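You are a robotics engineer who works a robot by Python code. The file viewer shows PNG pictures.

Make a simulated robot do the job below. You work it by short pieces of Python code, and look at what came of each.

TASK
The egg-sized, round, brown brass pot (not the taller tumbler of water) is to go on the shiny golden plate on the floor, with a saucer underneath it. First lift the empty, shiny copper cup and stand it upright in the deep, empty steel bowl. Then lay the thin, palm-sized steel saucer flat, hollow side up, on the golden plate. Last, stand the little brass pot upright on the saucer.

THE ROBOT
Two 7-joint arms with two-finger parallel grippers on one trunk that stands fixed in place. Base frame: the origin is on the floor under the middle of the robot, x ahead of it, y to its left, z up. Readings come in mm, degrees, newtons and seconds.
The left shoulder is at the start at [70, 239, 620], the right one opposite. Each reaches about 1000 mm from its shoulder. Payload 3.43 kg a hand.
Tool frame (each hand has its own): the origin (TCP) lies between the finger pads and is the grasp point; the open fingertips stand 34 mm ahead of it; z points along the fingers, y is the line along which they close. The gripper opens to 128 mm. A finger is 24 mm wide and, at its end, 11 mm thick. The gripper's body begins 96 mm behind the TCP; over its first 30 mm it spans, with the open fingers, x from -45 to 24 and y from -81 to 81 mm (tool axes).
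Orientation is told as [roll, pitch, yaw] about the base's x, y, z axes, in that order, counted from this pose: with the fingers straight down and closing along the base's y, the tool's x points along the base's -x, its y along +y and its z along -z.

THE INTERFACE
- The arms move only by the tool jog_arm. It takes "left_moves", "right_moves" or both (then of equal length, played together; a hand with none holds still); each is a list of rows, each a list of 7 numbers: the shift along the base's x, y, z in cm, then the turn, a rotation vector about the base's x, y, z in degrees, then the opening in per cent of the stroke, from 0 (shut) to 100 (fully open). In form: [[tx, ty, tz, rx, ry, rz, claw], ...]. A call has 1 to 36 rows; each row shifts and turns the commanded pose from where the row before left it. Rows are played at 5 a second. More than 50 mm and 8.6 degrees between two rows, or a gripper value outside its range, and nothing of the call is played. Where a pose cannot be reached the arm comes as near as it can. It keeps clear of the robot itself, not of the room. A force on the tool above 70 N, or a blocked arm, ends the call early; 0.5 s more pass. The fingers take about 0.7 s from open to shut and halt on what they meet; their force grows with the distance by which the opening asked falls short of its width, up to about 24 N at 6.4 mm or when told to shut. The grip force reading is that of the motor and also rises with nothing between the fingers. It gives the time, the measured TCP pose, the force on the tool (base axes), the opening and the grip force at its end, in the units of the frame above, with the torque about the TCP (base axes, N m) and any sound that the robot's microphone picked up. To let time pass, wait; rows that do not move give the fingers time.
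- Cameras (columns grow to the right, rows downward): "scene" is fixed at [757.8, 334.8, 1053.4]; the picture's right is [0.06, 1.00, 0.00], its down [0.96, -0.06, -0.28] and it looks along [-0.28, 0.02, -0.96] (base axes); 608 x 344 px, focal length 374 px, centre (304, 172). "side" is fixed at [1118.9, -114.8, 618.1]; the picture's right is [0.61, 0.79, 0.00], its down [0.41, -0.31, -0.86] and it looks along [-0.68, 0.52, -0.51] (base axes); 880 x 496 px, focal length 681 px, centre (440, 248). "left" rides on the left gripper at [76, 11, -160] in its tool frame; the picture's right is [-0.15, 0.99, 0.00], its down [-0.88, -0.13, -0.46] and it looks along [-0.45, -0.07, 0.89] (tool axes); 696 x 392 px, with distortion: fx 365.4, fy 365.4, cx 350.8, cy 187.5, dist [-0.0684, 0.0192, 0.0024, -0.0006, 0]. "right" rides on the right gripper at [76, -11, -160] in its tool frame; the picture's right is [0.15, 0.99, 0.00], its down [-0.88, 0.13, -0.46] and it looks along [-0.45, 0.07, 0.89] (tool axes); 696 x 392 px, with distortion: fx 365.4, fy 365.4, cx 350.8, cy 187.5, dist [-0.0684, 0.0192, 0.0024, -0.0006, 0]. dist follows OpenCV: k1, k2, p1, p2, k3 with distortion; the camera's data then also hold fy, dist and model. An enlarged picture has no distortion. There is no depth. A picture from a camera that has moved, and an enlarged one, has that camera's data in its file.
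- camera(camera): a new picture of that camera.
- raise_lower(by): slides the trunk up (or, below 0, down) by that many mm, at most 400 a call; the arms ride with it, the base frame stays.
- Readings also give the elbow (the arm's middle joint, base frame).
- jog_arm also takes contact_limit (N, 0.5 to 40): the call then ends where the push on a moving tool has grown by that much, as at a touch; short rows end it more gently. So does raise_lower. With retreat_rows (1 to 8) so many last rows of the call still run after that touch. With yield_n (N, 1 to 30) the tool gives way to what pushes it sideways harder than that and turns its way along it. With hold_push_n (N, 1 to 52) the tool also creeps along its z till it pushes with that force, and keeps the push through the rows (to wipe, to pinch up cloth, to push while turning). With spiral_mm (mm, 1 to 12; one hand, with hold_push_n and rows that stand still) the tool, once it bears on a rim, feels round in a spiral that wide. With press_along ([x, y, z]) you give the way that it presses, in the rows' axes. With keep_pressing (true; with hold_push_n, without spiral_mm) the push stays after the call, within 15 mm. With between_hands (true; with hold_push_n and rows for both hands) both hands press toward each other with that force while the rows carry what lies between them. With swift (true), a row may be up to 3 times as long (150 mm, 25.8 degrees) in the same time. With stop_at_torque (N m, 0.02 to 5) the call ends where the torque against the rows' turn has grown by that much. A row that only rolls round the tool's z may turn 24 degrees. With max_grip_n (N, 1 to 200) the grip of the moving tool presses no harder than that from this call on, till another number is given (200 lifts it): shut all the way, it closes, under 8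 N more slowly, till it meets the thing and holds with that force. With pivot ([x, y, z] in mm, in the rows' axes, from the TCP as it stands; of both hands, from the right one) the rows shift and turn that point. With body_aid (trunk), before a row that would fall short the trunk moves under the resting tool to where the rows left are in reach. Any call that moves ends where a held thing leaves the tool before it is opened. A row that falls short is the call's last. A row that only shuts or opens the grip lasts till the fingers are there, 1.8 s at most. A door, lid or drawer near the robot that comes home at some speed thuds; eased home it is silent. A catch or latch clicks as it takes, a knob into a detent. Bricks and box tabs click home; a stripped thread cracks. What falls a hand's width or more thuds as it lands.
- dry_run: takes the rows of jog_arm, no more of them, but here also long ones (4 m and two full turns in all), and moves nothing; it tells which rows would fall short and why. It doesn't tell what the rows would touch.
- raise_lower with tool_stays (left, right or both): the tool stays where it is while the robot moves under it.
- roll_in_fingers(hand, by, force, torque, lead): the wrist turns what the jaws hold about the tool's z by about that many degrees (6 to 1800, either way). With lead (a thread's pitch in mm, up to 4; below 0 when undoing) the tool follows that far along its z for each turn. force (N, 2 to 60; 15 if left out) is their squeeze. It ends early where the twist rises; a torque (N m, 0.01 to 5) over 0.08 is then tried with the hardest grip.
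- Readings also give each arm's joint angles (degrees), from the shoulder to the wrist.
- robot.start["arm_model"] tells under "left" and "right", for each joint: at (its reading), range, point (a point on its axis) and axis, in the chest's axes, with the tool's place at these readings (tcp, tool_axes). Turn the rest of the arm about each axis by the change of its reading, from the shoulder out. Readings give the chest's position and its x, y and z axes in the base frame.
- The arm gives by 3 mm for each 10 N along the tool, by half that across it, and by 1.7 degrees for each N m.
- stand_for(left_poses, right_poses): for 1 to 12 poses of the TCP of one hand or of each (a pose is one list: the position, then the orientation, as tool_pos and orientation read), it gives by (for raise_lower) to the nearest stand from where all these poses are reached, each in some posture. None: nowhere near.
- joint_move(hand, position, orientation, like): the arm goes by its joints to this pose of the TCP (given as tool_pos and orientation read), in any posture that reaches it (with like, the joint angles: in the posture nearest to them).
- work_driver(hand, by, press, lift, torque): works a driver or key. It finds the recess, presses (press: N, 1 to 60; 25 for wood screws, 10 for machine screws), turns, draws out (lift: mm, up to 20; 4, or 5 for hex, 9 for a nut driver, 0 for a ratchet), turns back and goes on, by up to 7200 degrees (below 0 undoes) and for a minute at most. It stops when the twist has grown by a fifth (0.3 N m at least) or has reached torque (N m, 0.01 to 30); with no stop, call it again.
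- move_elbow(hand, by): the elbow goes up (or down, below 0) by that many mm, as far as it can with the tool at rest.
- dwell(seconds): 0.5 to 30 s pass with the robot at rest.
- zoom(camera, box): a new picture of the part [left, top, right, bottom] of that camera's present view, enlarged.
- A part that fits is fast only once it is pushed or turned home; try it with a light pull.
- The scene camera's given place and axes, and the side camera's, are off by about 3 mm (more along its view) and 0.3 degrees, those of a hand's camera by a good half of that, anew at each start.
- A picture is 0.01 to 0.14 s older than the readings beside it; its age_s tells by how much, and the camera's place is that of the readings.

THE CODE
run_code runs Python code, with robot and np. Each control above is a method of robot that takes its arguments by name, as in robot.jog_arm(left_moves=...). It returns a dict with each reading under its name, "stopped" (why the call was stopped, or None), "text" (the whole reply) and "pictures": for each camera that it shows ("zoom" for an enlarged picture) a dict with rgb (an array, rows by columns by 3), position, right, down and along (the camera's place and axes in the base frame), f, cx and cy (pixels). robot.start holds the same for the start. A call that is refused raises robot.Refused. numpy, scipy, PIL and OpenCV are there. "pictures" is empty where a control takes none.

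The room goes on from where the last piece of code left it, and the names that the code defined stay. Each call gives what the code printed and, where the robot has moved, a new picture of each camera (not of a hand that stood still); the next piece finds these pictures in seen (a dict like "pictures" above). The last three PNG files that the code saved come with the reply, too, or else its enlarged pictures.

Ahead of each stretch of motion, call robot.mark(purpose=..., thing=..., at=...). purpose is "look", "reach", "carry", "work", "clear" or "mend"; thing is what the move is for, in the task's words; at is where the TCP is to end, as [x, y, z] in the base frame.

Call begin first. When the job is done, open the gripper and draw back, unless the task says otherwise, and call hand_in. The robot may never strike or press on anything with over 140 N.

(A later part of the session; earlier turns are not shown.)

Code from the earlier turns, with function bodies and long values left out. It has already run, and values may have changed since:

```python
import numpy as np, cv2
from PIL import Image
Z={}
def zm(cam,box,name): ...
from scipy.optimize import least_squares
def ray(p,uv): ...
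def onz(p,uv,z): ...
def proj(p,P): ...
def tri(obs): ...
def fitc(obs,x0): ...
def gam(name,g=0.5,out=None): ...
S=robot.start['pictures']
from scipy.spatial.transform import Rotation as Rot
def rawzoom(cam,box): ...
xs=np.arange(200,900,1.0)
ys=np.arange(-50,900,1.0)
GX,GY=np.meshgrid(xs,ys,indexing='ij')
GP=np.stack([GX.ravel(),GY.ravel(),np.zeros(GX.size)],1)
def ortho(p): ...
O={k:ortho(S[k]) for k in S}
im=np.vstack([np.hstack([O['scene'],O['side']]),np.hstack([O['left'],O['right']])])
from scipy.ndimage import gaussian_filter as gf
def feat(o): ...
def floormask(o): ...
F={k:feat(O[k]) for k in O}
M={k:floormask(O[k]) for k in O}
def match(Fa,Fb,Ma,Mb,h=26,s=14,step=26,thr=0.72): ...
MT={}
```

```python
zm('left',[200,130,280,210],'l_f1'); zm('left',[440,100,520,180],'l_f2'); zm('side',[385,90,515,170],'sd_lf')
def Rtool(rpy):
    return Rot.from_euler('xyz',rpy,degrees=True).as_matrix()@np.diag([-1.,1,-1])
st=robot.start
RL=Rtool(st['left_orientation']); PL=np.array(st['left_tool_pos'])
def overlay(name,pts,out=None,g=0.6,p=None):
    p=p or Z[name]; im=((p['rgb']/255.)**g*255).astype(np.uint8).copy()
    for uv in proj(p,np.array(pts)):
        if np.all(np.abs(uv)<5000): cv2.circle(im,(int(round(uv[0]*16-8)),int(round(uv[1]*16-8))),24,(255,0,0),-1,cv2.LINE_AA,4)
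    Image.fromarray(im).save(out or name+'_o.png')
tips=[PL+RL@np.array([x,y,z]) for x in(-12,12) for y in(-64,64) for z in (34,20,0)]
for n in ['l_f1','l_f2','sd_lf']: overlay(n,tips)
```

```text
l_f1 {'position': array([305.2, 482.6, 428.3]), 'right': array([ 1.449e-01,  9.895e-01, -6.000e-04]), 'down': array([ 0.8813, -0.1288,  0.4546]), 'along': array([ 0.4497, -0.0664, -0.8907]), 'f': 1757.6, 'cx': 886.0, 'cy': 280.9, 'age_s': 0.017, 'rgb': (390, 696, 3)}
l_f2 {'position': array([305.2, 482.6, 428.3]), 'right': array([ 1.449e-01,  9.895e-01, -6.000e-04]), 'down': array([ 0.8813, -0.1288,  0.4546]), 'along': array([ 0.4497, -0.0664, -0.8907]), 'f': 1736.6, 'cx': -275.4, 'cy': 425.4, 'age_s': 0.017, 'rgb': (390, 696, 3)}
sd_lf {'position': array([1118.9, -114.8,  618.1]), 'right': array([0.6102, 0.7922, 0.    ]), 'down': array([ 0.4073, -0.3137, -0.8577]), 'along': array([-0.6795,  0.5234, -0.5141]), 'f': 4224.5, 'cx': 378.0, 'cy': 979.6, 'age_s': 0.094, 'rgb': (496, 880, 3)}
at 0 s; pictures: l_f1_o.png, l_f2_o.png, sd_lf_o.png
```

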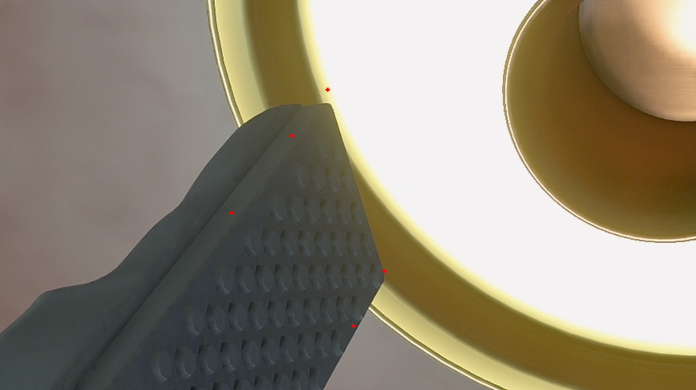

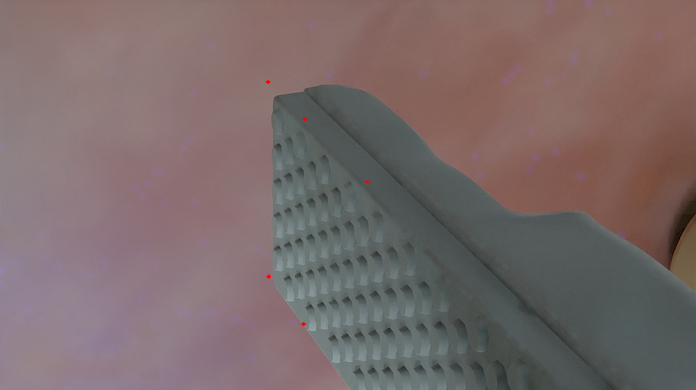

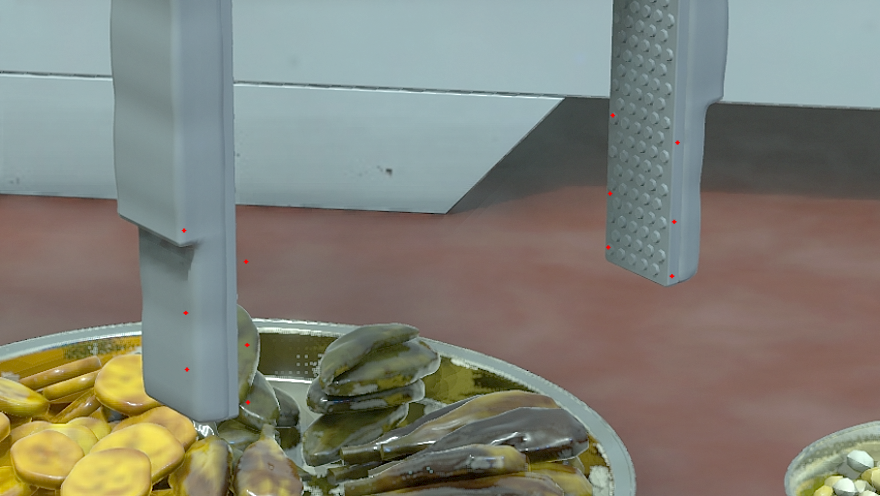

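```python
CN=['scene','side','left','right']
CORR={c:np.zeros(6) for c in CN}
def corr(p,cam,C=None):
    c=(C or CORR)[cam]; B=np.stack([p['right'],p['down'],p['along']],1)
    B2=B@Rot.from_rotvec(np.radians(c[3:])).as_matrix()
    q=dict(p); q['position']=p['position']+B@c[:3]; q['right'],q['down'],q['along']=B2.T
    return q
def rays_xy(p,uvs):
    uvs=np.array(uvs,float).reshape(-1,2)
    if 'dist' in p and p['dist'] is not None and np.any(p['dist']):
        K=np.array([[p['f'],0,p['cx']],[0,p.get('fy',p['f']),p['cy']],[0,0,1.]])
        return cv2.undistortPoints(uvs[:,None,:],K,np.array(p['dist'],float))[:,0]
    return (uvs-[p['cx'],p['cy']])/p['f']
def onzv(p,uvs,z):
    xy=rays_xy(p,uvs); d=xy[:,:1]*p['right']+xy[:,1:]*p['down']+p['along']
    return p['position']+d*((z-p['position'][2])/d[:,2:])
CIR={
'cup':([441,408,60,34],[('scene',Z['sc_plate'],[(250.5,151),(294,111),(338.5,151),(294,193)]),('side',Z['sd_plate'],[(336,130),(438,74),(541,130),(438,187)]),('left',Z['l_plate'],[(276,243),(335,191),(397,247),(340,302)])]),
'plate':([441,408,15,114],[('scene',Z['sc_plate'],[(150,172),(293,38),(435,172),(293,309)]),('side',Z['sd_plate'],[(98,260),(438,62),(779,260),(438,458)]),('left',Z['l_plate'],[(159,195),(335,22),(529,200),(345,378)])]),
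'pot':([508,719,51,27],[('scene',Z['sc_pot'],[(252,163),(302,114),(361,170),(310,219)]),('side',Z['sd_pot'],[(316,143),(430,90),(587,170),(475,223)]),('left',Z['l_pot'],[(269,245),(375,161),(437,215),(355,306)])]),
'saucer':([604,146,68,50],[('scene',Z['sc_saucer'],[(192,178),(303,68),(406,170),(295,282)]),('side',Z['sd_saucer'],[(143,320),(465,84),(731,265),(620,440),(165,398),(300,115),(640,128)]),('right',Z['r_saucer'],[(233,232),(350,121),(335,320),(400,300),(435,156),(270,155)])]),
'saucerfloor':([604,146,58,42],[('scene',Z['sc_saucer'],[(212,180),(303,87),(392,177),(302,267)]),('side',Z['sd_saucer'],[(196,345),(470,151),(686,290),(300,197),(600,182)]),('right',Z['r_saucer'],[(248,220),(350,132),(335,296)])]),
'bowl':([823,537,51,60],[('scene',Z['sc_bowl'],[(156,181),(243,88),(338,186),(255,279)]),('side',Z['sd_bowl'],[(253,238),(365,160),(480,381),(585,345),(530,210),(330,337)])]),
}
FM=[]
for (a,b),m in MT.items():
    if len(m): FM.append((a,S[a],proj(S[a],np.c_[m[:,:2],np.zeros(len(m))]),b,S[b],proj(S[b],np.c_[m[:,:2]+m[:,2:4],np.zeros(len(m))]),1.2*np.sqrt(max(1,len(m)/15))))
tp=lambda x,y,z:PL+RL@np.array([x,y,z])
KP=[('left',Z['l_f1'],tp(11.5,-64,33.5),(331,103),5),('left',Z['l_f1'],tp(-11.5,-64,33.5),(385,278),5),('left',Z['l_f2'],tp(11.5,64,33.5),(275,96),5),('left',Z['l_f2'],tp(-11.5,64,33.5),(273,281),5),
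    ('side',Z['sd_lf'],tp(11.5,64,33.5),(606,261),4),('side',Z['sd_lf'],tp(-11.5,64,33.5),(666,286),4),('side',Z['sd_lf'],tp(-11.5,-64,33.5),(238,417),4)]
def BA():
    names=list(CIR)
    def f(x):
        C={c:x[6*i:6*i+6] for i,c in enumerate(CN)}; r=[]
        for c in CN:
            sg=np.array([3,3,4.5,.25,.25,.25])*(1 if c in('scene','side') else .55)
            r.append(C[c]/sg)
        for k,n in enumerate(names):
            q=x[24+4*k:28+4*k]
            for c,p,uv in CIR[n][1]:
                P=onzv(corr(p,c,C),uv,q[2]); r.append((np.hypot(P[:,0]-q[0],P[:,1]-q[1])-q[3])/0.6)
        for a,pa,ua,b,pb,ub,sg in FM:
            r.append(((onzv(corr(pa,a,C),ua,0)-onzv(corr(pb,b,C),ub,0))[:,:2]/(sg*0.6)).ravel())
        for c,p,P,uv,sg in KP:
            r.append((proj(corr(p,c,C),P)[0]-uv)/sg)
        return np.concatenate(r)
    x0=np.r_[np.concatenate([CORR[c] for c in CN]),np.concatenate([CIR[n][0] for n in names])]
    s=least_squares(f,x0,loss='soft_l1'); cov=np.linalg.inv(s.jac.T@s.jac); sd=np.sqrt(np.diag(cov))
    for i,c in enumerate(CN): CORR[c]=s.x[6*i:6*i+6]; print(c,np.round(CORR[c],2))
    out={}
    for k,n in enumerate(names): out[n]=s.x[24+4*k:28+4*k]; print(n,np.round(out[n],1),np.round(sd[24+4*k:28+4*k],1))
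    print('rms',np.sqrt(np.mean(s.fun**2)))
    return out
OBJ=BA()
cs=lambda n:corr(Z[n],'scene'); cd=lambda n:corr(Z[n],'side')
print('door corner',tri([(cs('sc_bowl'),(353,175)),(cd('sd_bowl'),(527,175))]))
print('panel corner',tri([(cs('sc_bowl'),(312,245)),(cd('sd_bowl'),(580,203))]))
print('hinge',tri([(cs('sc_bowl'),(385,173)),(cd('sd_bowl'),(560,37))]))
print('door low edge',onz(cd('sd_bowl'),(653,495),57),onz(cs('sc_bowl'),(222,344),57))
print('panel low edge',onz(cd('sd_bowl'),(704,495),89))
print('cup bottom front',onz(cd('sd_plate'),(438,311),3))
```

```text
scene [-1.26 -2.71 -5.18  0.1   0.31  0.01]
side [ 0.7  -1.14  2.06  0.05  0.04  0.03]
left [-0.1  -1.15 -0.82 -0.1  -0.06 -0.15]
right [ 0.79 -1.11 -1.36  0.02  0.3   0.06]
cup [439.2 410.2  61.1  33.9] [0.6 0.5 0.4 0.2]
plate [439.3 410.3  15.6 114.9] [0.6 0.6 0.5 0.3]
pot [505.7 723.2  50.7  26.8] [0.7 0.8 0.4 0.2]
saucer [601.4 149.4  67.7  49.9] [0.8 0.8 0.5 0.2]
saucerfloor [601.5 149.5  58.6  42. ] [0.8 0.8 0.5 0.2]
bowl [820.5 542.8  49.   60.2] [1.  1.  0.6 0.3]
rms 0.5340629073842776
door corner (array([820.0375697 , 611.29751488,  56.41558953]), [array([-0.6, -0.6]), array([1.5, 0.1])])
panel corner (array([857.5400963 , 570.43551337,  88.8149818 ]), [array([-0.8, -0.9]), array([2. , 0.2])])
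hinge (array([816.18757419, 613.93157328, 118.76260426]), [array([-0.7, -0.7]), array([1.5, 0.1])])
door low edge [934.38034139 495.12271832  57.        ] [916.30940185 513.11946469  57.        ]
panel low edge [954.35601072 472.79904393  89.        ]
cup bottom front [456.94167578 395.89798257   3.        ]
at 0 s; pictures: none, as the robot has not moved
```

```python
def Rty(tilt,yaw):
    # fingers lean outward (toward yaw direction) by tilt
    return Rot.from_euler('z',yaw,degrees=True).as_matrix()@Rot.from_euler('y',-tilt,degrees=True).as_matrix()@np.diag([-1.,1,-1])
def rpy(R): return Rot.from_matrix(R@np.diag([-1.,1,-1])).as_euler('xyz',degrees=True)
def tcp_for(G,tilt,yaw,d):
    # G lies on the pads' centre line, d mm behind the fingertips
    R=Rty(tilt,yaw); return np.array(G,float)-R[:,2]*(34-d),R
def pose(P,R): return [float(v) for v in list(P)+list(rpy(R))]
for tilt in (25,30,35,40,45,50,55):
    ps=[pose(*tcp_for([815.5,537.8,z],tilt,30,14)) for z in (62,130)]
    r=robot.stand_for(left_poses=ps); print('bowl',tilt,r['text'][:200])
for tilt in (0,5,10,15,20,25):
    ps=[pose(*tcp_for([439.3,410.3,z],tilt,55,6)) for z in (12,60)]
    r=robot.stand_for(right_poses=ps); print('plate R',tilt,r['text'][:200])
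```

```text
bowl 25 by: None
bowl 30 by: -100.0
bowl 35 by: -100.0
bowl 40 by: -100.0
bowl 45 by: -100.0
bowl 50 by: -100.0
bowl 55 by: -100.0
plate R 0 by: None
plate R 5 by: None
plate R 10 by: None
plate R 15 by: None
plate R 20 by: None
plate R 25 by: None
at 0 s; pictures: scene, side
```

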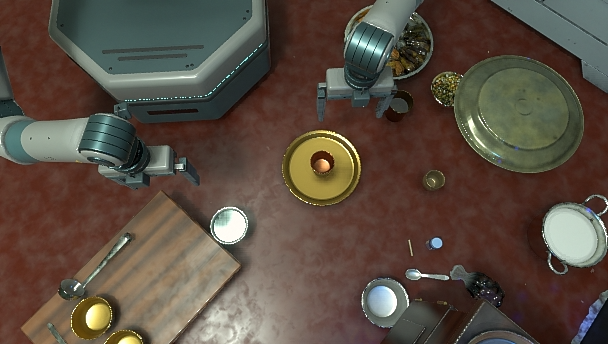

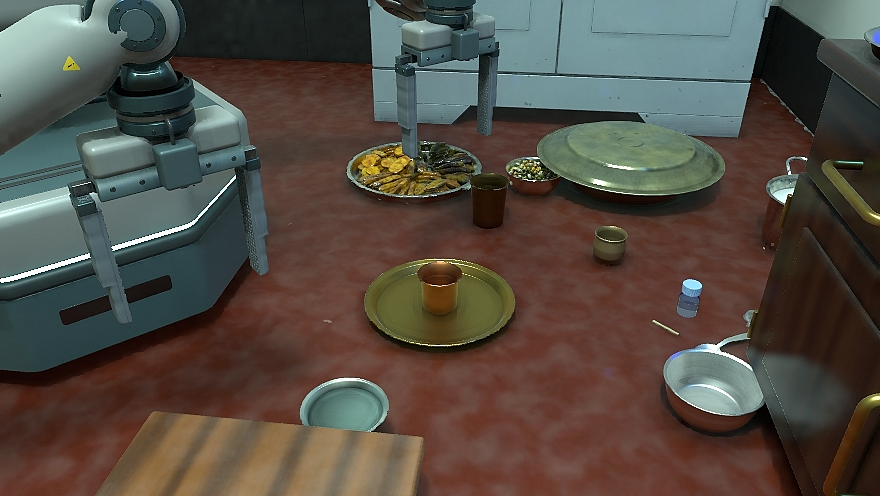

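```python
from scipy.spatial.transform import Slerp
def rows_from(P0,R0,path):
    rows=[];P=np.array(P0,float);R=R0
    for Pn,Rn,c in path:
        rv=Rot.from_matrix(Rn@R.T).as_rotvec(degrees=True)
        rows.append([float(v) for v in np.r_[(np.array(Pn)-P)/10,rv,c]]); P=np.array(Pn,float);R=Rn
    return rows
for name,ps in {
 'cup':[pose(*tcp_for([439.3,410.2,z],40,25,14)) for z in (61,130)],
 'saucer':[pose(*tcp_for([601.4,149.4,z],0,-45,6)) for z in (68,130)],
 'plate':[pose(*tcp_for([439.3,410.3,z],0,0,6)) for z in (12,70)],
 'pot':[pose(*tcp_for([505.7,723.2,z],0,30,14)) for z in (25,90)]}.items():
    print(name,robot.stand_for(left_poses=ps)['text'])
for tilt in (35,40,45):
    path=[(*tcp_for([439.3,410.2,130],tilt,25,14),100),(*tcp_for([439.3,410.2,61],tilt,25,14),100),(*tcp_for([439.3,410.2,140],tilt,25,14),100),(*tcp_for([815.5,537.8,130],tilt,30,14),100),(*tcp_for([815.5,537.8,62],tilt,30,14),100)]
    r=robot.dry_run(left_moves=rows_from(PL,RL,path)); print(tilt,r['text'])
```

```text
cup by: 0.0
saucer by: 0.0
plate by: 0.0
pot by: -100.0
35 every row is in reach
40 every row is in reach
45 every row is in reach
at 0 s; pictures: scene, side
```

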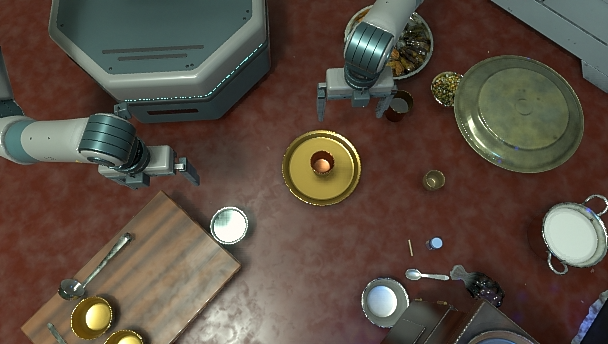

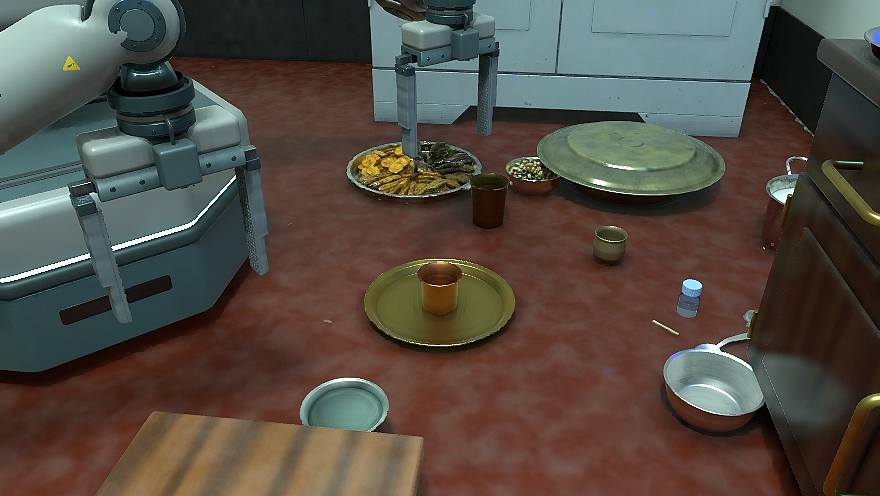

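```python
from scipy.interpolate import PchipInterpolator
last=robot.start
def cur(h='left'):
    return np.array(last[h+'_tool_pos'],float),Rtool(last[h+'_orientation'])
def show(r):
    global last
    last=r
    print('stopped:',r['stopped'])
    for k in ['clock','left_tool_pos','left_orientation','left_force','left_wrist_torque','left_finger_gap','left_grip_force','left_joint angles','left_elbow','right_tool_pos','chest position']:
        if k in r: print(' ',k,r[k])
    for k in r:
        if 'sound' in k.lower() or 'heard' in k.lower(): print(k,r[k])
CL={'left':100.,'right':100.}
def plan(wps,h='left',v=32.,w=6.,n=None,start=None,ease=0.25):
    # wps: list of (P,R,claw); smooth path through them, eased at both ends
    P0,R0=start or cur(h)
    Ps=np.array([P0]+[np.array(a[0],float) for a in wps]); Rs=Rot.from_matrix([R0]+[a[1] for a in wps]); cs_=[CL[h]]+[a[2] for a in wps]
    seg=[max(np.linalg.norm(Ps[i+1]-Ps[i])/v,np.degrees((Rs[i+1]*Rs[i].inv()).magnitude())/w,1e-3) for i in range(len(wps))]
    T=np.r_[0,np.cumsum(seg)]
    n=n or max(2,int(np.ceil(T[-1]/(1-ease))))
    u=np.linspace(0,1,1001); vel=np.minimum(1,np.minimum(u,1-u)/ease+0.08); s=np.cumsum(vel); s=(s-s[0])/(s[-1]-s[0])
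    t=np.interp(np.arange(1,n+1)/n,u,s)*T[-1]; t=np.minimum(t,T[-1])
    Pi=PchipInterpolator(T,Ps)(t); Ri=Slerp(T,Rs)(t).as_matrix(); ci=np.interp(t,T,cs_)
    return rows_from(P0,R0,list(zip(Pi,Ri,ci)))
def go(left=None,right=None,**kw):
    a={}
    if left: a['left_moves']=left
    if right: a['right_moves']=right
    r=robot.jog_arm(**a,**kw)
    if left: CL['left']=left[-1][6]
    if right: CL['right']=right[-1][6]
    show(r); return r
TILT=40; YC=25
Pg,Rg=tcp_for(OBJ['cup'][:3],TILT,YC,11)
Ppre=Pg-Rg[:,2]*45+[0,0,15]
print(Pg,Ppre)
robot.mark(purpose='reach',thing='copper cup',at=[float(v) for v in Pg])
show(robot.raise_lower(by=-100))
rows=plan([(Ppre,Rg,76)])
print(len(rows)); d=robot.dry_run(left_moves=rows); print(d['text'])
if 'every row is in reach' in d['text']: go(rows)
```

```text
[425.77530308 403.92259264  78.7610694 ] [399.55994935 391.69817244 128.23306934]
stopped: None
  clock 1.7
  left_tool_pos [381.7, 471.1, 170.2]
  left_orientation [-0.1, 0.2, 0.0]
  left_force [-0.2, 0.1, 0.3]
  left_wrist_torque [-0.03, 0.0, 0.02]
  left_finger_gap 128.0
  left_grip_force 0.0
  left_joint angles [-3.5, 59.2, 6.8, 127.9, 66.1, -110.2, 30.8]
  left_elbow [89.4, 605.1, 302.7]
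  right_tool_pos [519.8, 36.3, 163.4]
  chest position [2.2, 0.2, 521.5]
11
left hand would fall short: row 8, 9, 10 (row 8: joint 4 at its end (1 is at the shoulder); short by 11.0 mm and 6.0 degrees; the last pose is in reach with the trunk moved by 50.0 mm; with body_aid the robot looks for a place from which the rows are in reach)
at 2 s; pictures: scene, right, left, side
```

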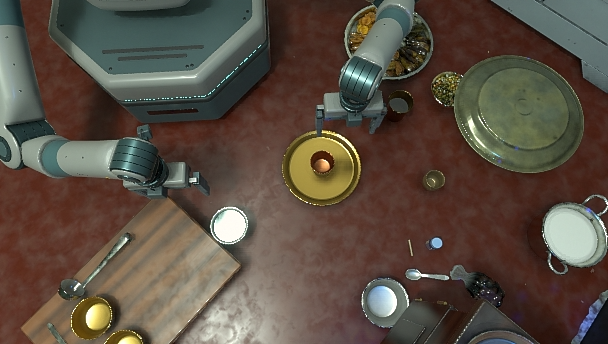

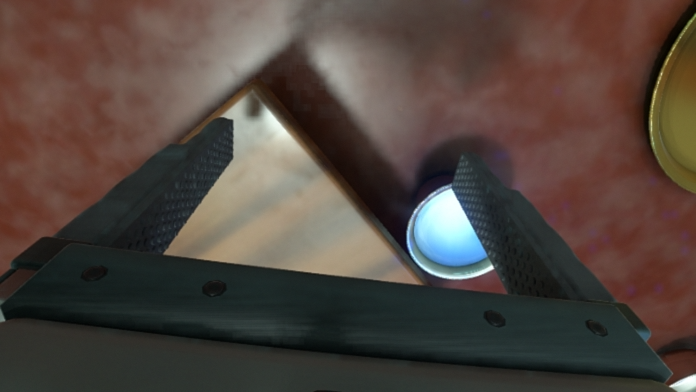

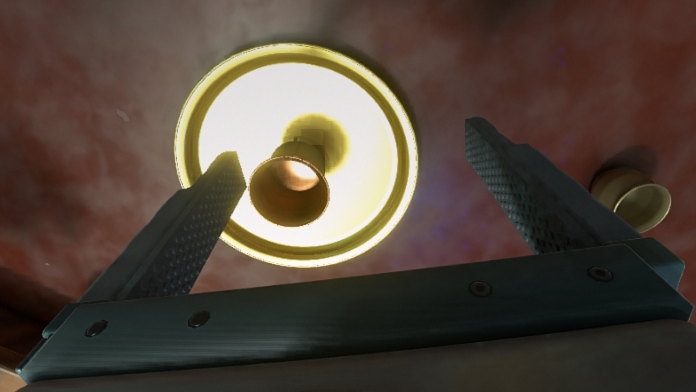

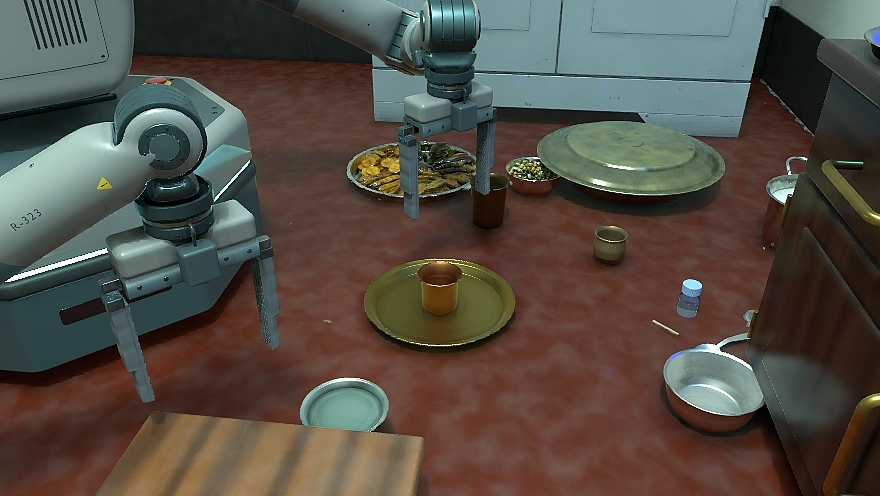

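```python
TILT=35; YC=0; YB=32
Pg,Rg=tcp_for(OBJ['cup'][:3],TILT,YC,11)
Ppre=Pg-Rg[:,2]*25+[0,0,30]
nrm=np.array([0.713,0.701,0]); GB=np.r_[OBJ['bowl'][:2],61]-nrm*6
Pb,Rb=tcp_for(GB,TILT,YB,11)
P0,R0=cur()
d=robot.dry_run(left_moves=rows_from(P0,R0,[(Ppre,Rg,76),(Pg,Rg,76),(Pg+[10,0,50],Rg,50),(Pb+[-30,-25,80],Rb,50),(Pb+[0,0,70],Rb,50),(Pb,Rb,50)])); print(d['text'])
rows=plan([(Ppre,Rg,76)])
d2=robot.dry_run(left_moves=rows); print(len(rows),d2['text'])
if 'every row is in reach' in d['text'] and 'every row is in reach' in d2['text']:
    robot.mark(purpose='reach',thing='copper cup',at=[float(v) for v in Pg])
    go(rows)
    print(Ppre)
```

```text
every row is in reach
8 every row is in reach
stopped: None
  clock 4.8
  left_tool_pos [410.9, 408.7, 131.3]
  left_orientation [0.0, -34.9, 0.1]
  left_force [0.1, 0.1, 0.1]
  left_wrist_torque [0.02, 0.02, -0.01]
  left_finger_gap 97.3
  left_grip_force 0.1
  left_joint angles [-23.7, 46.5, 10.2, 141.2, 32.0, -78.0, 30.1]
  left_elbow [-18.4, 553.2, 240.7]
  right_tool_pos [521.0, 37.1, 162.1]
  chest position [0.6, 0.5, 519.3]
[411.6425927  410.17062964 130.46134534]
at 5 s; pictures: scene, left, side
```

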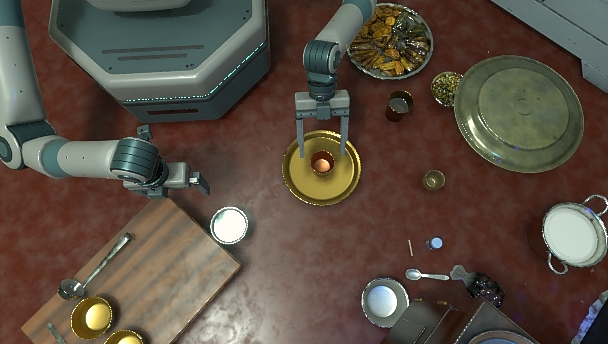

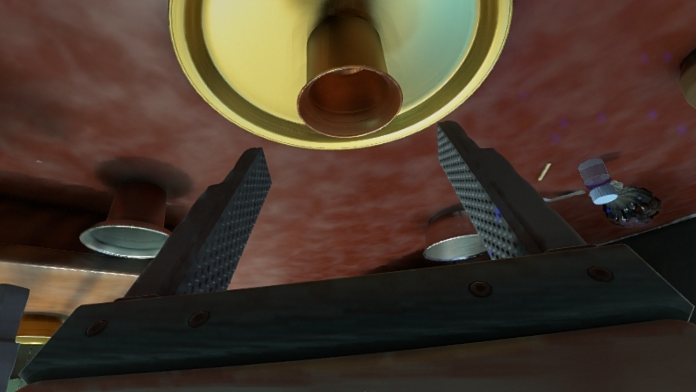

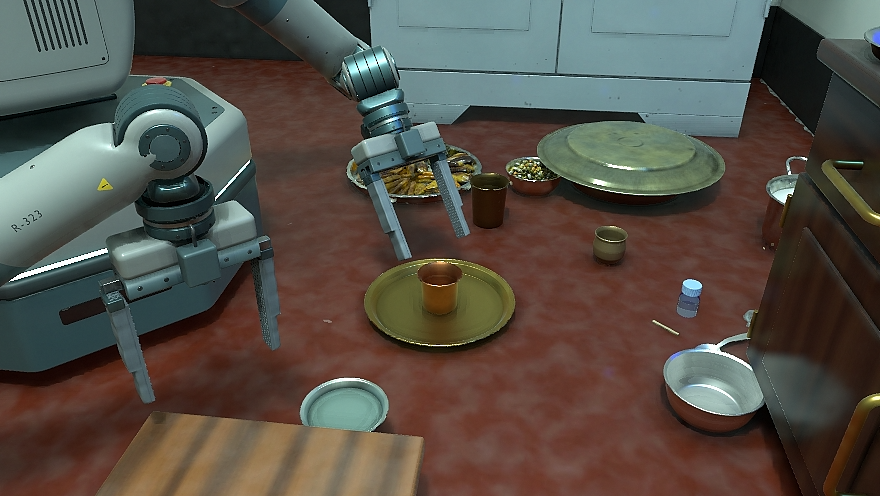

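```python
zm('left',[280,0,420,150],'l_cup'); zm('left',[65,145,205,275],'l_sau'); zm('left',[400,180,510,280],'l_bowl')
def circ(c,n=24,r=None,z=None):
    a=np.linspace(0,2*np.pi,n,endpoint=False); r=r or c[3]; z=c[2] if z is None else z
    return np.c_[c[0]+r*np.cos(a),c[1]+r*np.sin(a),np.full(n,z)]
overlay('l_cup',circ(OBJ['cup']),p=corr(Z['l_cup'],'left'))
overlay('l_sau',np.vstack([circ(OBJ['saucer'])]),p=corr(Z['l_sau'],'left'),g=0.5)
overlay('l_bowl',circ(OBJ['bowl']),p=corr(Z['l_bowl'],'left'),g=0.5)
```

```text
l_cup {'position': array([257.3, 419.2, 218.3]), 'right': array([0.1174, 0.9896, 0.0832]), 'down': array([ 0.4619, -0.1286,  0.8776]), 'along': array([ 0.8791, -0.0645, -0.4722]), 'f': 920.9, 'cx': 349.8, 'cy': 484.1, 'age_s': 0.039, 'rgb': (390, 696, 3)}
l_sau {'position': array([257.3, 419.2, 218.3]), 'right': array([0.1174, 0.9896, 0.0832]), 'down': array([ 0.4619, -0.1286,  0.8776]), 'along': array([ 0.8791, -0.0645, -0.4722]), 'f': 1054.1, 'cx': 988.1, 'cy': 129.0, 'age_s': 0.039, 'rgb': (390, 696, 3)}
l_bowl {'position': array([257.3, 419.2, 218.3]), 'right': array([0.1174, 0.9896, 0.0832]), 'down': array([ 0.4619, -0.1286,  0.8776]), 'along': array([ 0.8791, -0.0645, -0.4722]), 'f': 1402.4, 'cx': -57.3, 'cy': 29.7, 'age_s': 0.039, 'rgb': (390, 696, 3)}
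at 5 s; pictures: l_cup_o.png, l_sau_o.png, l_bowl_o.png
```

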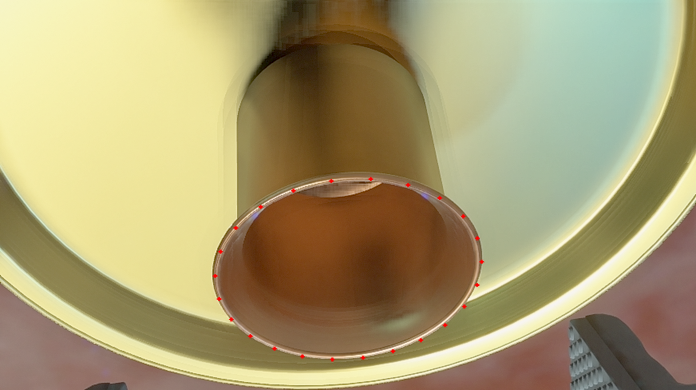

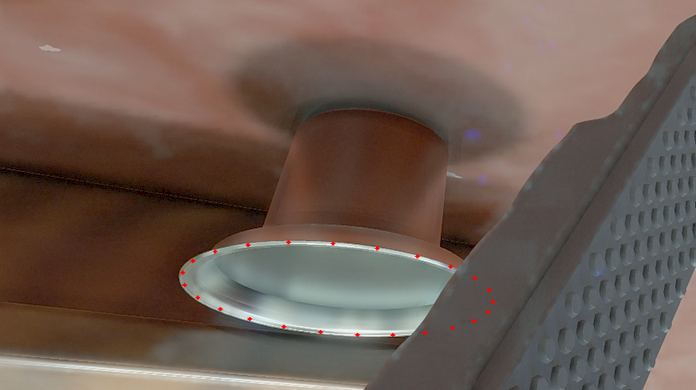

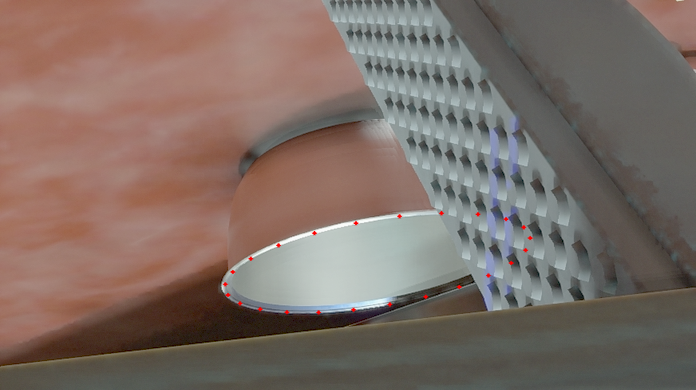

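```python
CIR['cup'][1].append(('left',Z['l_cup'],[(212,272),(350,172),(483,258),(340,360),(260,200),(440,193)]))
CIR['saucer'][1].append(('left',Z['l_sau'],[(178,276),(300,240),(400,251),(360,337),(250,321)]))
CIR['bowl'][1].append(('left',Z['l_bowl'],[(221,288),(315,229),(420,211),(320,315),(440,293)]))
OBJ=BA()
Pg,Rg=tcp_for(OBJ['cup'][:3],TILT,YC,11.5)
rows=plan([(Pg,Rg,70)],v=14)
go(rows+[[0,0,0,0,0,0,70]])
print(Pg)
```

```text
scene [-1.43 -4.13 -3.54  0.08  0.33  0.11]
side [-1.73 -1.2   4.2   0.07  0.16  0.09]
left [ 0.02 -0.38 -0.65  0.08 -0.08 -0.05]
right [ 1.67 -2.79 -1.38  0.03  0.27  0.17]
cup [438.2 410.3  61.   34.2] [0.5 0.4 0.3 0.2]
plate [438.4 410.5  15.7 114.7] [0.5 0.6 0.5 0.3]
pot [505.4 722.9  50.8  26.8] [0.6 0.8 0.4 0.2]
saucer [599.7 149.7  67.5  50. ] [0.7 0.7 0.3 0.2]
saucerfloor [599.8 149.7  58.5  41.9] [0.7 0.8 0.5 0.2]
bowl [818.9 542.4  48.3  60.6] [0.9 1.  0.5 0.3]
rms 0.6964893526508049
stopped: None
  clock 6.4
  left_tool_pos [424.3, 411.0, 80.0]
  left_orientation [-0.1, -35.4, 0.2]
  left_force [-0.5, -1.1, -0.4]
  left_wrist_torque [0.0, 0.01, 0.01]
  left_finger_gap 90.4
  left_grip_force 0.1
  left_joint angles [-23.3, 43.0, 5.7, 133.7, 27.4, -70.9, 26.5]
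  left_elbow [-22.4, 534.6, 221.3]
  right_tool_pos [521.0, 37.1, 162.1]
  chest position [0.6, 0.5, 519.3]
[425.29371531 410.32253147  79.47945665]
at 6 s; pictures: scene, left, side
```

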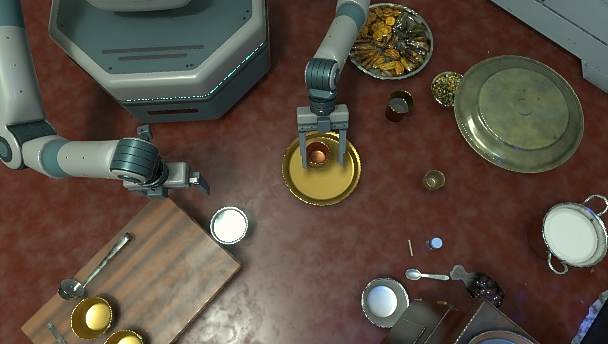

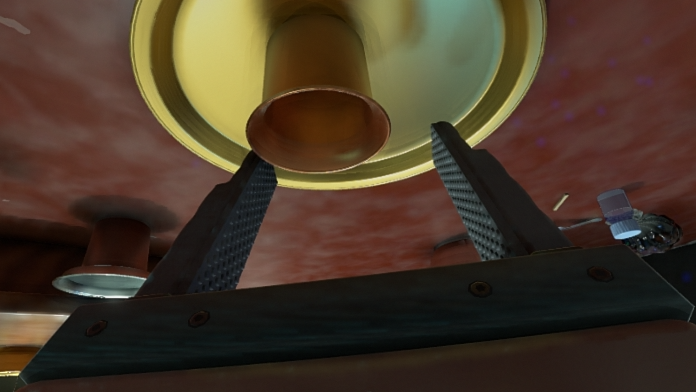

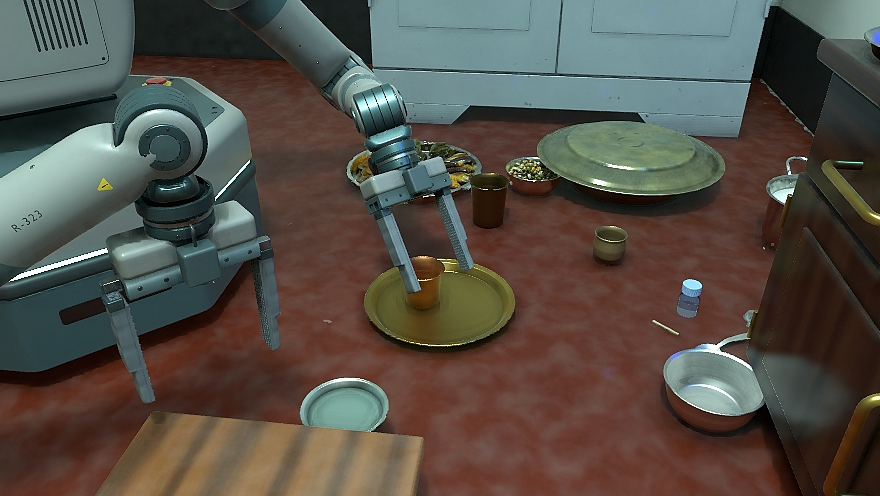

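```python
print(last['text'])
zm('left',[225,0,425,200],'l_cup2'); zm('scene',[285,125,355,190],'sc_cup2'); zm('side',[380,235,490,325],'sd_cup2')
```

```text
clock: 6.4
left_tool_pos: [424.3, 411.0, 80.0]
left_orientation: [-0.1, -35.4, 0.2]
left_force: [-0.5, -1.1, -0.4]
left_wrist_torque: [0.0, 0.01, 0.01]
left_finger_gap: 90.4
left_grip_force: 0.1
left_joint angles: [-23.3, 43.0, 5.7, 133.7, 27.4, -70.9, 26.5]
left_elbow: [-22.4, 534.6, 221.3]
right_tool_pos: [521.0, 37.1, 162.1]
right_orientation: [-0.1, 0.1, -0.1]
right_force: [0.4, 0.1, 0.1]
right_wrist_torque: [-0.02, -0.01, 0.02]
right_finger_gap: 127.9
right_grip_force: 0.2
right_joint angles: [53.0, 6.7, -61.5, 101.1, 54.4, -115.4, 76.6]
right_elbow: [418.7, -260.2, 273.3]
left joints allow a turn about the tool's z of: [250.0, -50.0]
trunk travel left (down, up): [0.0, 940.0]
chest position: [0.6, 0.5, 519.3]
chest axes: [[1.0, 0.0, -0.0026], [0.0, 1.0, -0.0016], [0.0026, 0.0016, 1.0]]
l_cup2 {'position': array([271.1, 421.4, 165.5]), 'right': array([0.1178, 0.9895, 0.0831]), 'down': array([ 0.4537, -0.1282,  0.8819]), 'along': array([ 0.8833, -0.0662, -0.4641]), 'f': 692.6, 'cx': 398.3, 'cy': 365.7, 'age_s': 0.038, 'rgb': (390, 696, 3)}
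sc_cup2 {'position': array([ 757.8,  334.8, 1053.4]), 'right': array([0.0624, 0.998 , 0.    ]), 'down': array([ 0.9583, -0.06  , -0.2793]), 'along': array([-0.2787,  0.0174, -0.9602]), 'f': 1978.9, 'cx': 219.3, 'cy': 248.7, 'age_s': 0.079, 'rgb': (344, 608, 3)}
sd_cup2 {'position': array([1118.9, -114.8,  618.1]), 'right': array([0.6102, 0.7922, 0.    ]), 'down': array([ 0.4073, -0.3137, -0.8577]), 'along': array([-0.6795,  0.5234, -0.5141]), 'f': 3755.1, 'cx': 467.6, 'cy': 71.6, 'age_s': 0.115, 'rgb': (496, 880, 3)}
at 6 s; pictures: l_cup2.png, sc_cup2.png, sd_cup2.png
```

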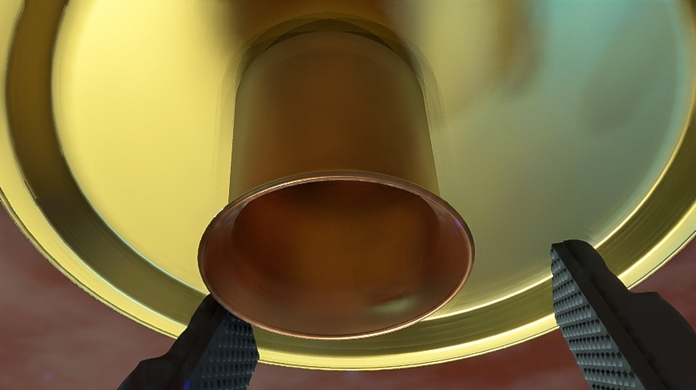

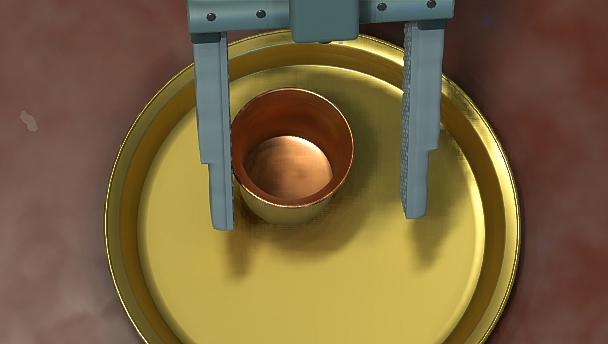

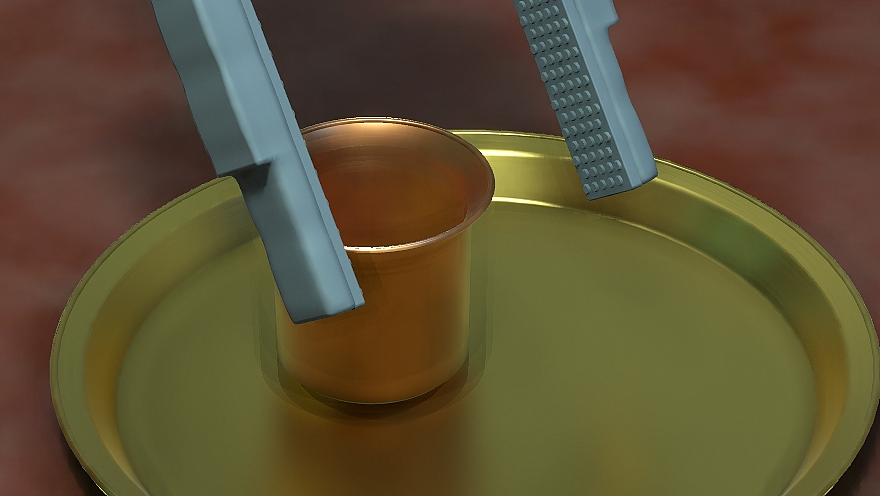

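```python
cl=lambda n:corr(Z[n],'left')
c2,res=fitc([(cl('l_cup2'),[(198,262),(335,170),(475,250),(340,339),(240,198),(440,197)]),(cs('sc_cup2'),[(231,147),(292,88),(354,147),(293,208)]),(cd('sd_cup2'),[(495,184),(375,117),(380,252),(440,238),(310,126)])],[415,398,61,34])
print(c2,res)
a=robot.camera(camera='scene')['pictures']['scene']
dd=np.abs(a['rgb'].astype(int)-S['scene']['rgb'].astype(int)).sum(2)
Image.fromarray(cv2.resize(np.clip(dd*2,0,255).astype(np.uint8),None,fx=2,fy=2)).save('diff.png')
```

```text
[411.1 398.9  61.9  34. ] [ 0.9  0.6 -0.5  1.   0.3 -0.2 -2.6  0.1  0.2 -0.4 -0.5 -0.2  1.1 -0.2
  0.3]
at 6 s; pictures: diff.png
```

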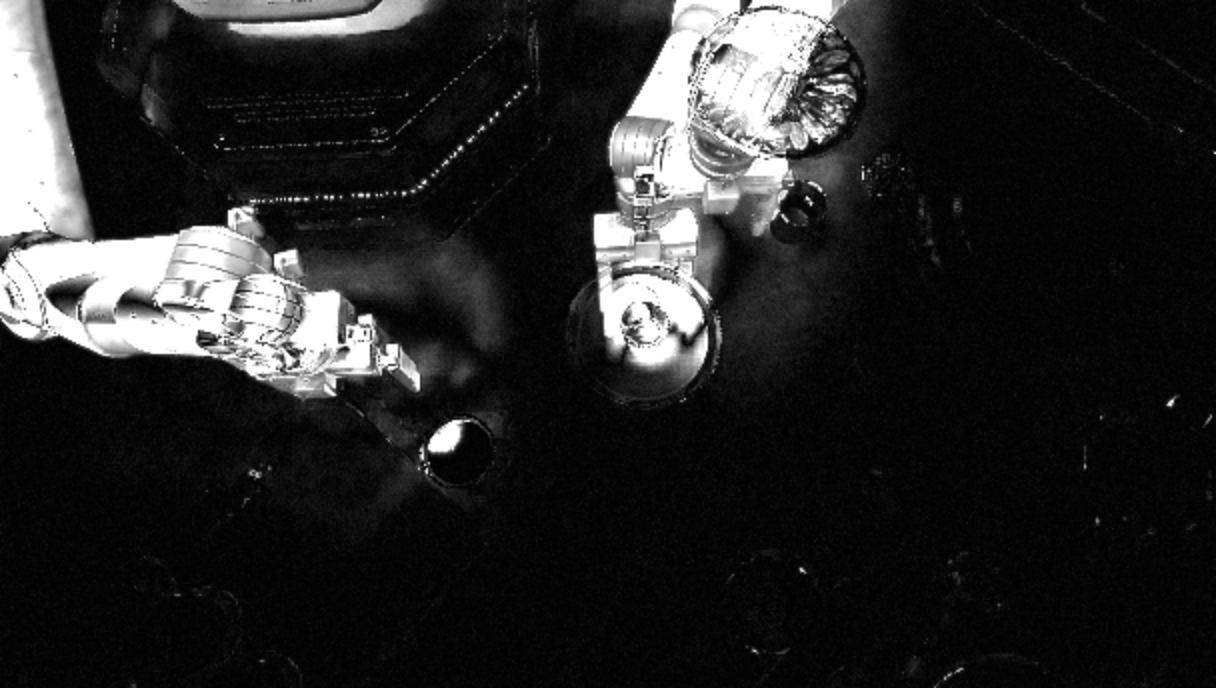

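```python
c2,res=fitc([(cl('l_cup2'),[(198,262),(335,170),(475,250),(340,339),(240,198),(440,197)]),(cs('sc_cup2'),[(292,88),(354,147),(293,208)]),(cd('sd_cup2'),[(495,184),(375,117),(380,252),(440,238),(310,126)])],[415,398,61,34]); print(c2,res)
Pg,Rg=tcp_for([c2[0],c2[1],61.2],TILT,YC,11.5)
P0,R0=cur()
rows=plan([(P0+[-6,-8,0],Rg,70),(Pg,Rg,70)],v=9)
d=robot.dry_run(left_moves=rows); print(d['text'])
if 'every row is in reach' in d['text']:
    robot.mark(purpose='mend',thing='copper cup',at=[float(v) for v in Pg])
    go(rows); print(Pg)
    zm('scene',[285,125,355,190],'sc_cup3'); zm('left',[245,0,465,220],'l_cup3')
    overlay('sc_cup3',circ(c2),p=cs('sc_cup3')); overlay('l_cup3',circ(c2),p=cl('l_cup3'))
```

```text
[411.1 398.2  61.9  34.3] [-0.   0.4 -0.1  0.5 -0.3  0.  -0.2  0.6 -0.6 -0.2 -0.2  0.6 -0.4 -0. ]
every row is in reach
stopped: None
  clock 7.7
  left_tool_pos [397.3, 399.3, 78.5]
  left_orientation [-0.2, -34.8, -0.3]
  left_force [-1.3, 0.7, -0.4]
  left_wrist_torque [0.0, -0.01, -0.05]
  left_finger_gap 90.4
  left_grip_force 0.1
  left_joint angles [-27.4, 42.1, 6.4, 137.1, 25.8, -71.0, 27.0]
  left_elbow [-46.1, 528.8, 225.8]
  right_tool_pos [521.0, 37.0, 162.1]
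  chest position [0.6, 0.5, 519.3]
[398.19453018 398.2         79.630921  ]
sc_cup3 {'position': array([ 757.8,  334.8, 1053.4]), 'right': array([0.0624, 0.998 , 0.    ]), 'down': array([ 0.9583, -0.06  , -0.2793]), 'along': array([-0.2787,  0.0174, -0.9602]), 'f': 1978.9, 'cx': 219.3, 'cy': 248.7, 'age_s': 0.094, 'rgb': (344, 608, 3)}
l_cup3 {'position': array([245.7, 411.3, 165.6]), 'right': array([0.1265, 0.9887, 0.0798]), 'down': array([ 0.4633, -0.13  ,  0.8767]), 'along': array([ 0.8772, -0.074 , -0.4745]), 'f': 631.0, 'cx': 340.2, 'cy': 333.1, 'age_s': 0.02, 'rgb': (390, 696, 3)}
at 8 s; pictures: scene, left, side, l_cup3.png, sc_cup3_o.png, l_cup3_o.png
```

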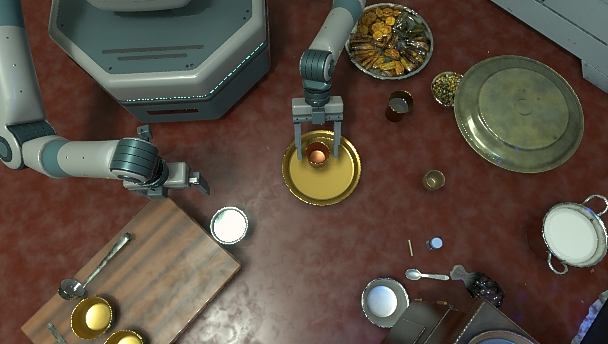

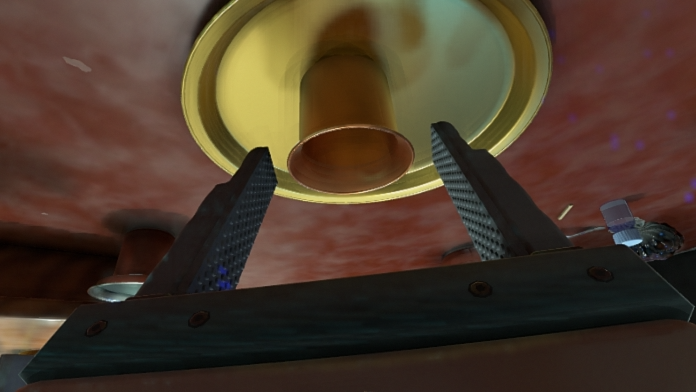

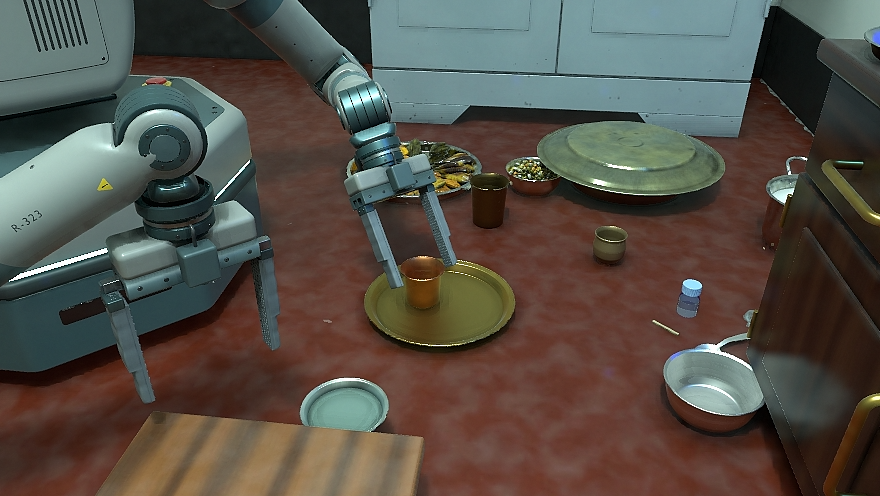

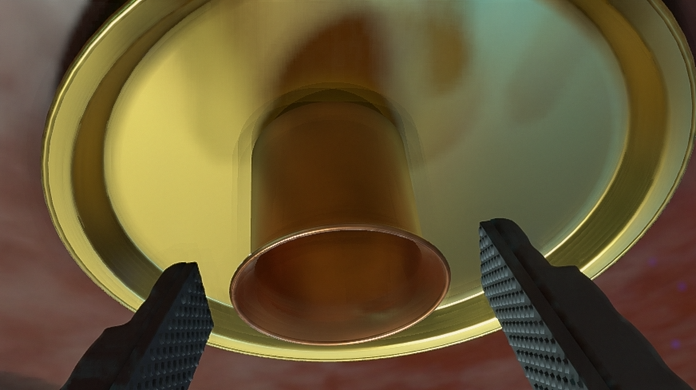

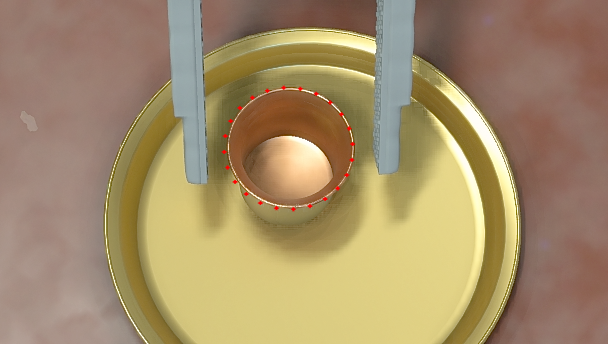

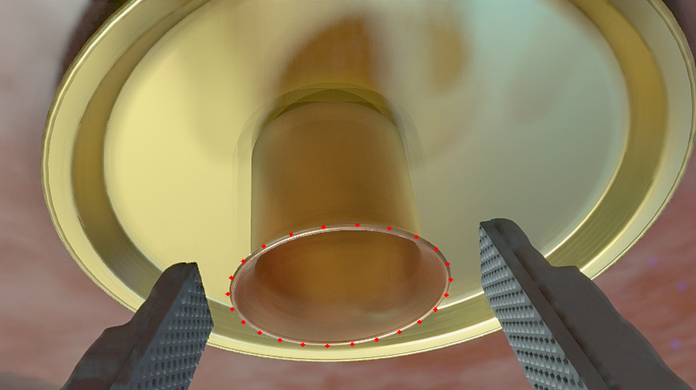

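```python
robot.mark(purpose='reach',thing='copper cup',at=[float(v) for v in cur()[0]])
go([[0,0,0,0,0,0,0]],max_grip_n=18)
Pgrip,Rgrip=cur()
cup_in_tool=Rgrip.T@(np.array([411.1,Pgrip[1],61.2])-Pgrip); print(cup_in_tool)
zm('left',[245,0,465,220],'l_cup4')
```

```text
stopped: None
  clock 9.0
  left_tool_pos [397.4, 399.4, 78.6]
  left_orientation [0.2, -34.5, -0.5]
  left_force [-0.6, -0.9, -0.6]
  left_wrist_torque [0.03, 0.01, -0.01]
  left_finger_gap 67.0
  left_grip_force 16.4
  left_joint angles [-27.2, 42.2, 6.3, 137.1, 25.7, -71.4, 27.1]
  left_elbow [-45.0, 533.5, 227.5]
  right_tool_pos [521.0, 37.1, 162.1]
  chest position [0.6, 0.5, 519.3]
[-1.43463035  0.04241198 22.09954834]
l_cup4 {'position': array([245.2, 411.2, 166.1]), 'right': array([0.1274, 0.9885, 0.0824]), 'down': array([ 0.4645, -0.1329,  0.8756]), 'along': array([ 0.8764, -0.0733, -0.476 ]), 'f': 631.0, 'cx': 340.2, 'cy': 333.1, 'age_s': 0.019, 'rgb': (390, 696, 3)}
at 9 s; pictures: scene, left, side, l_cup4.png
```

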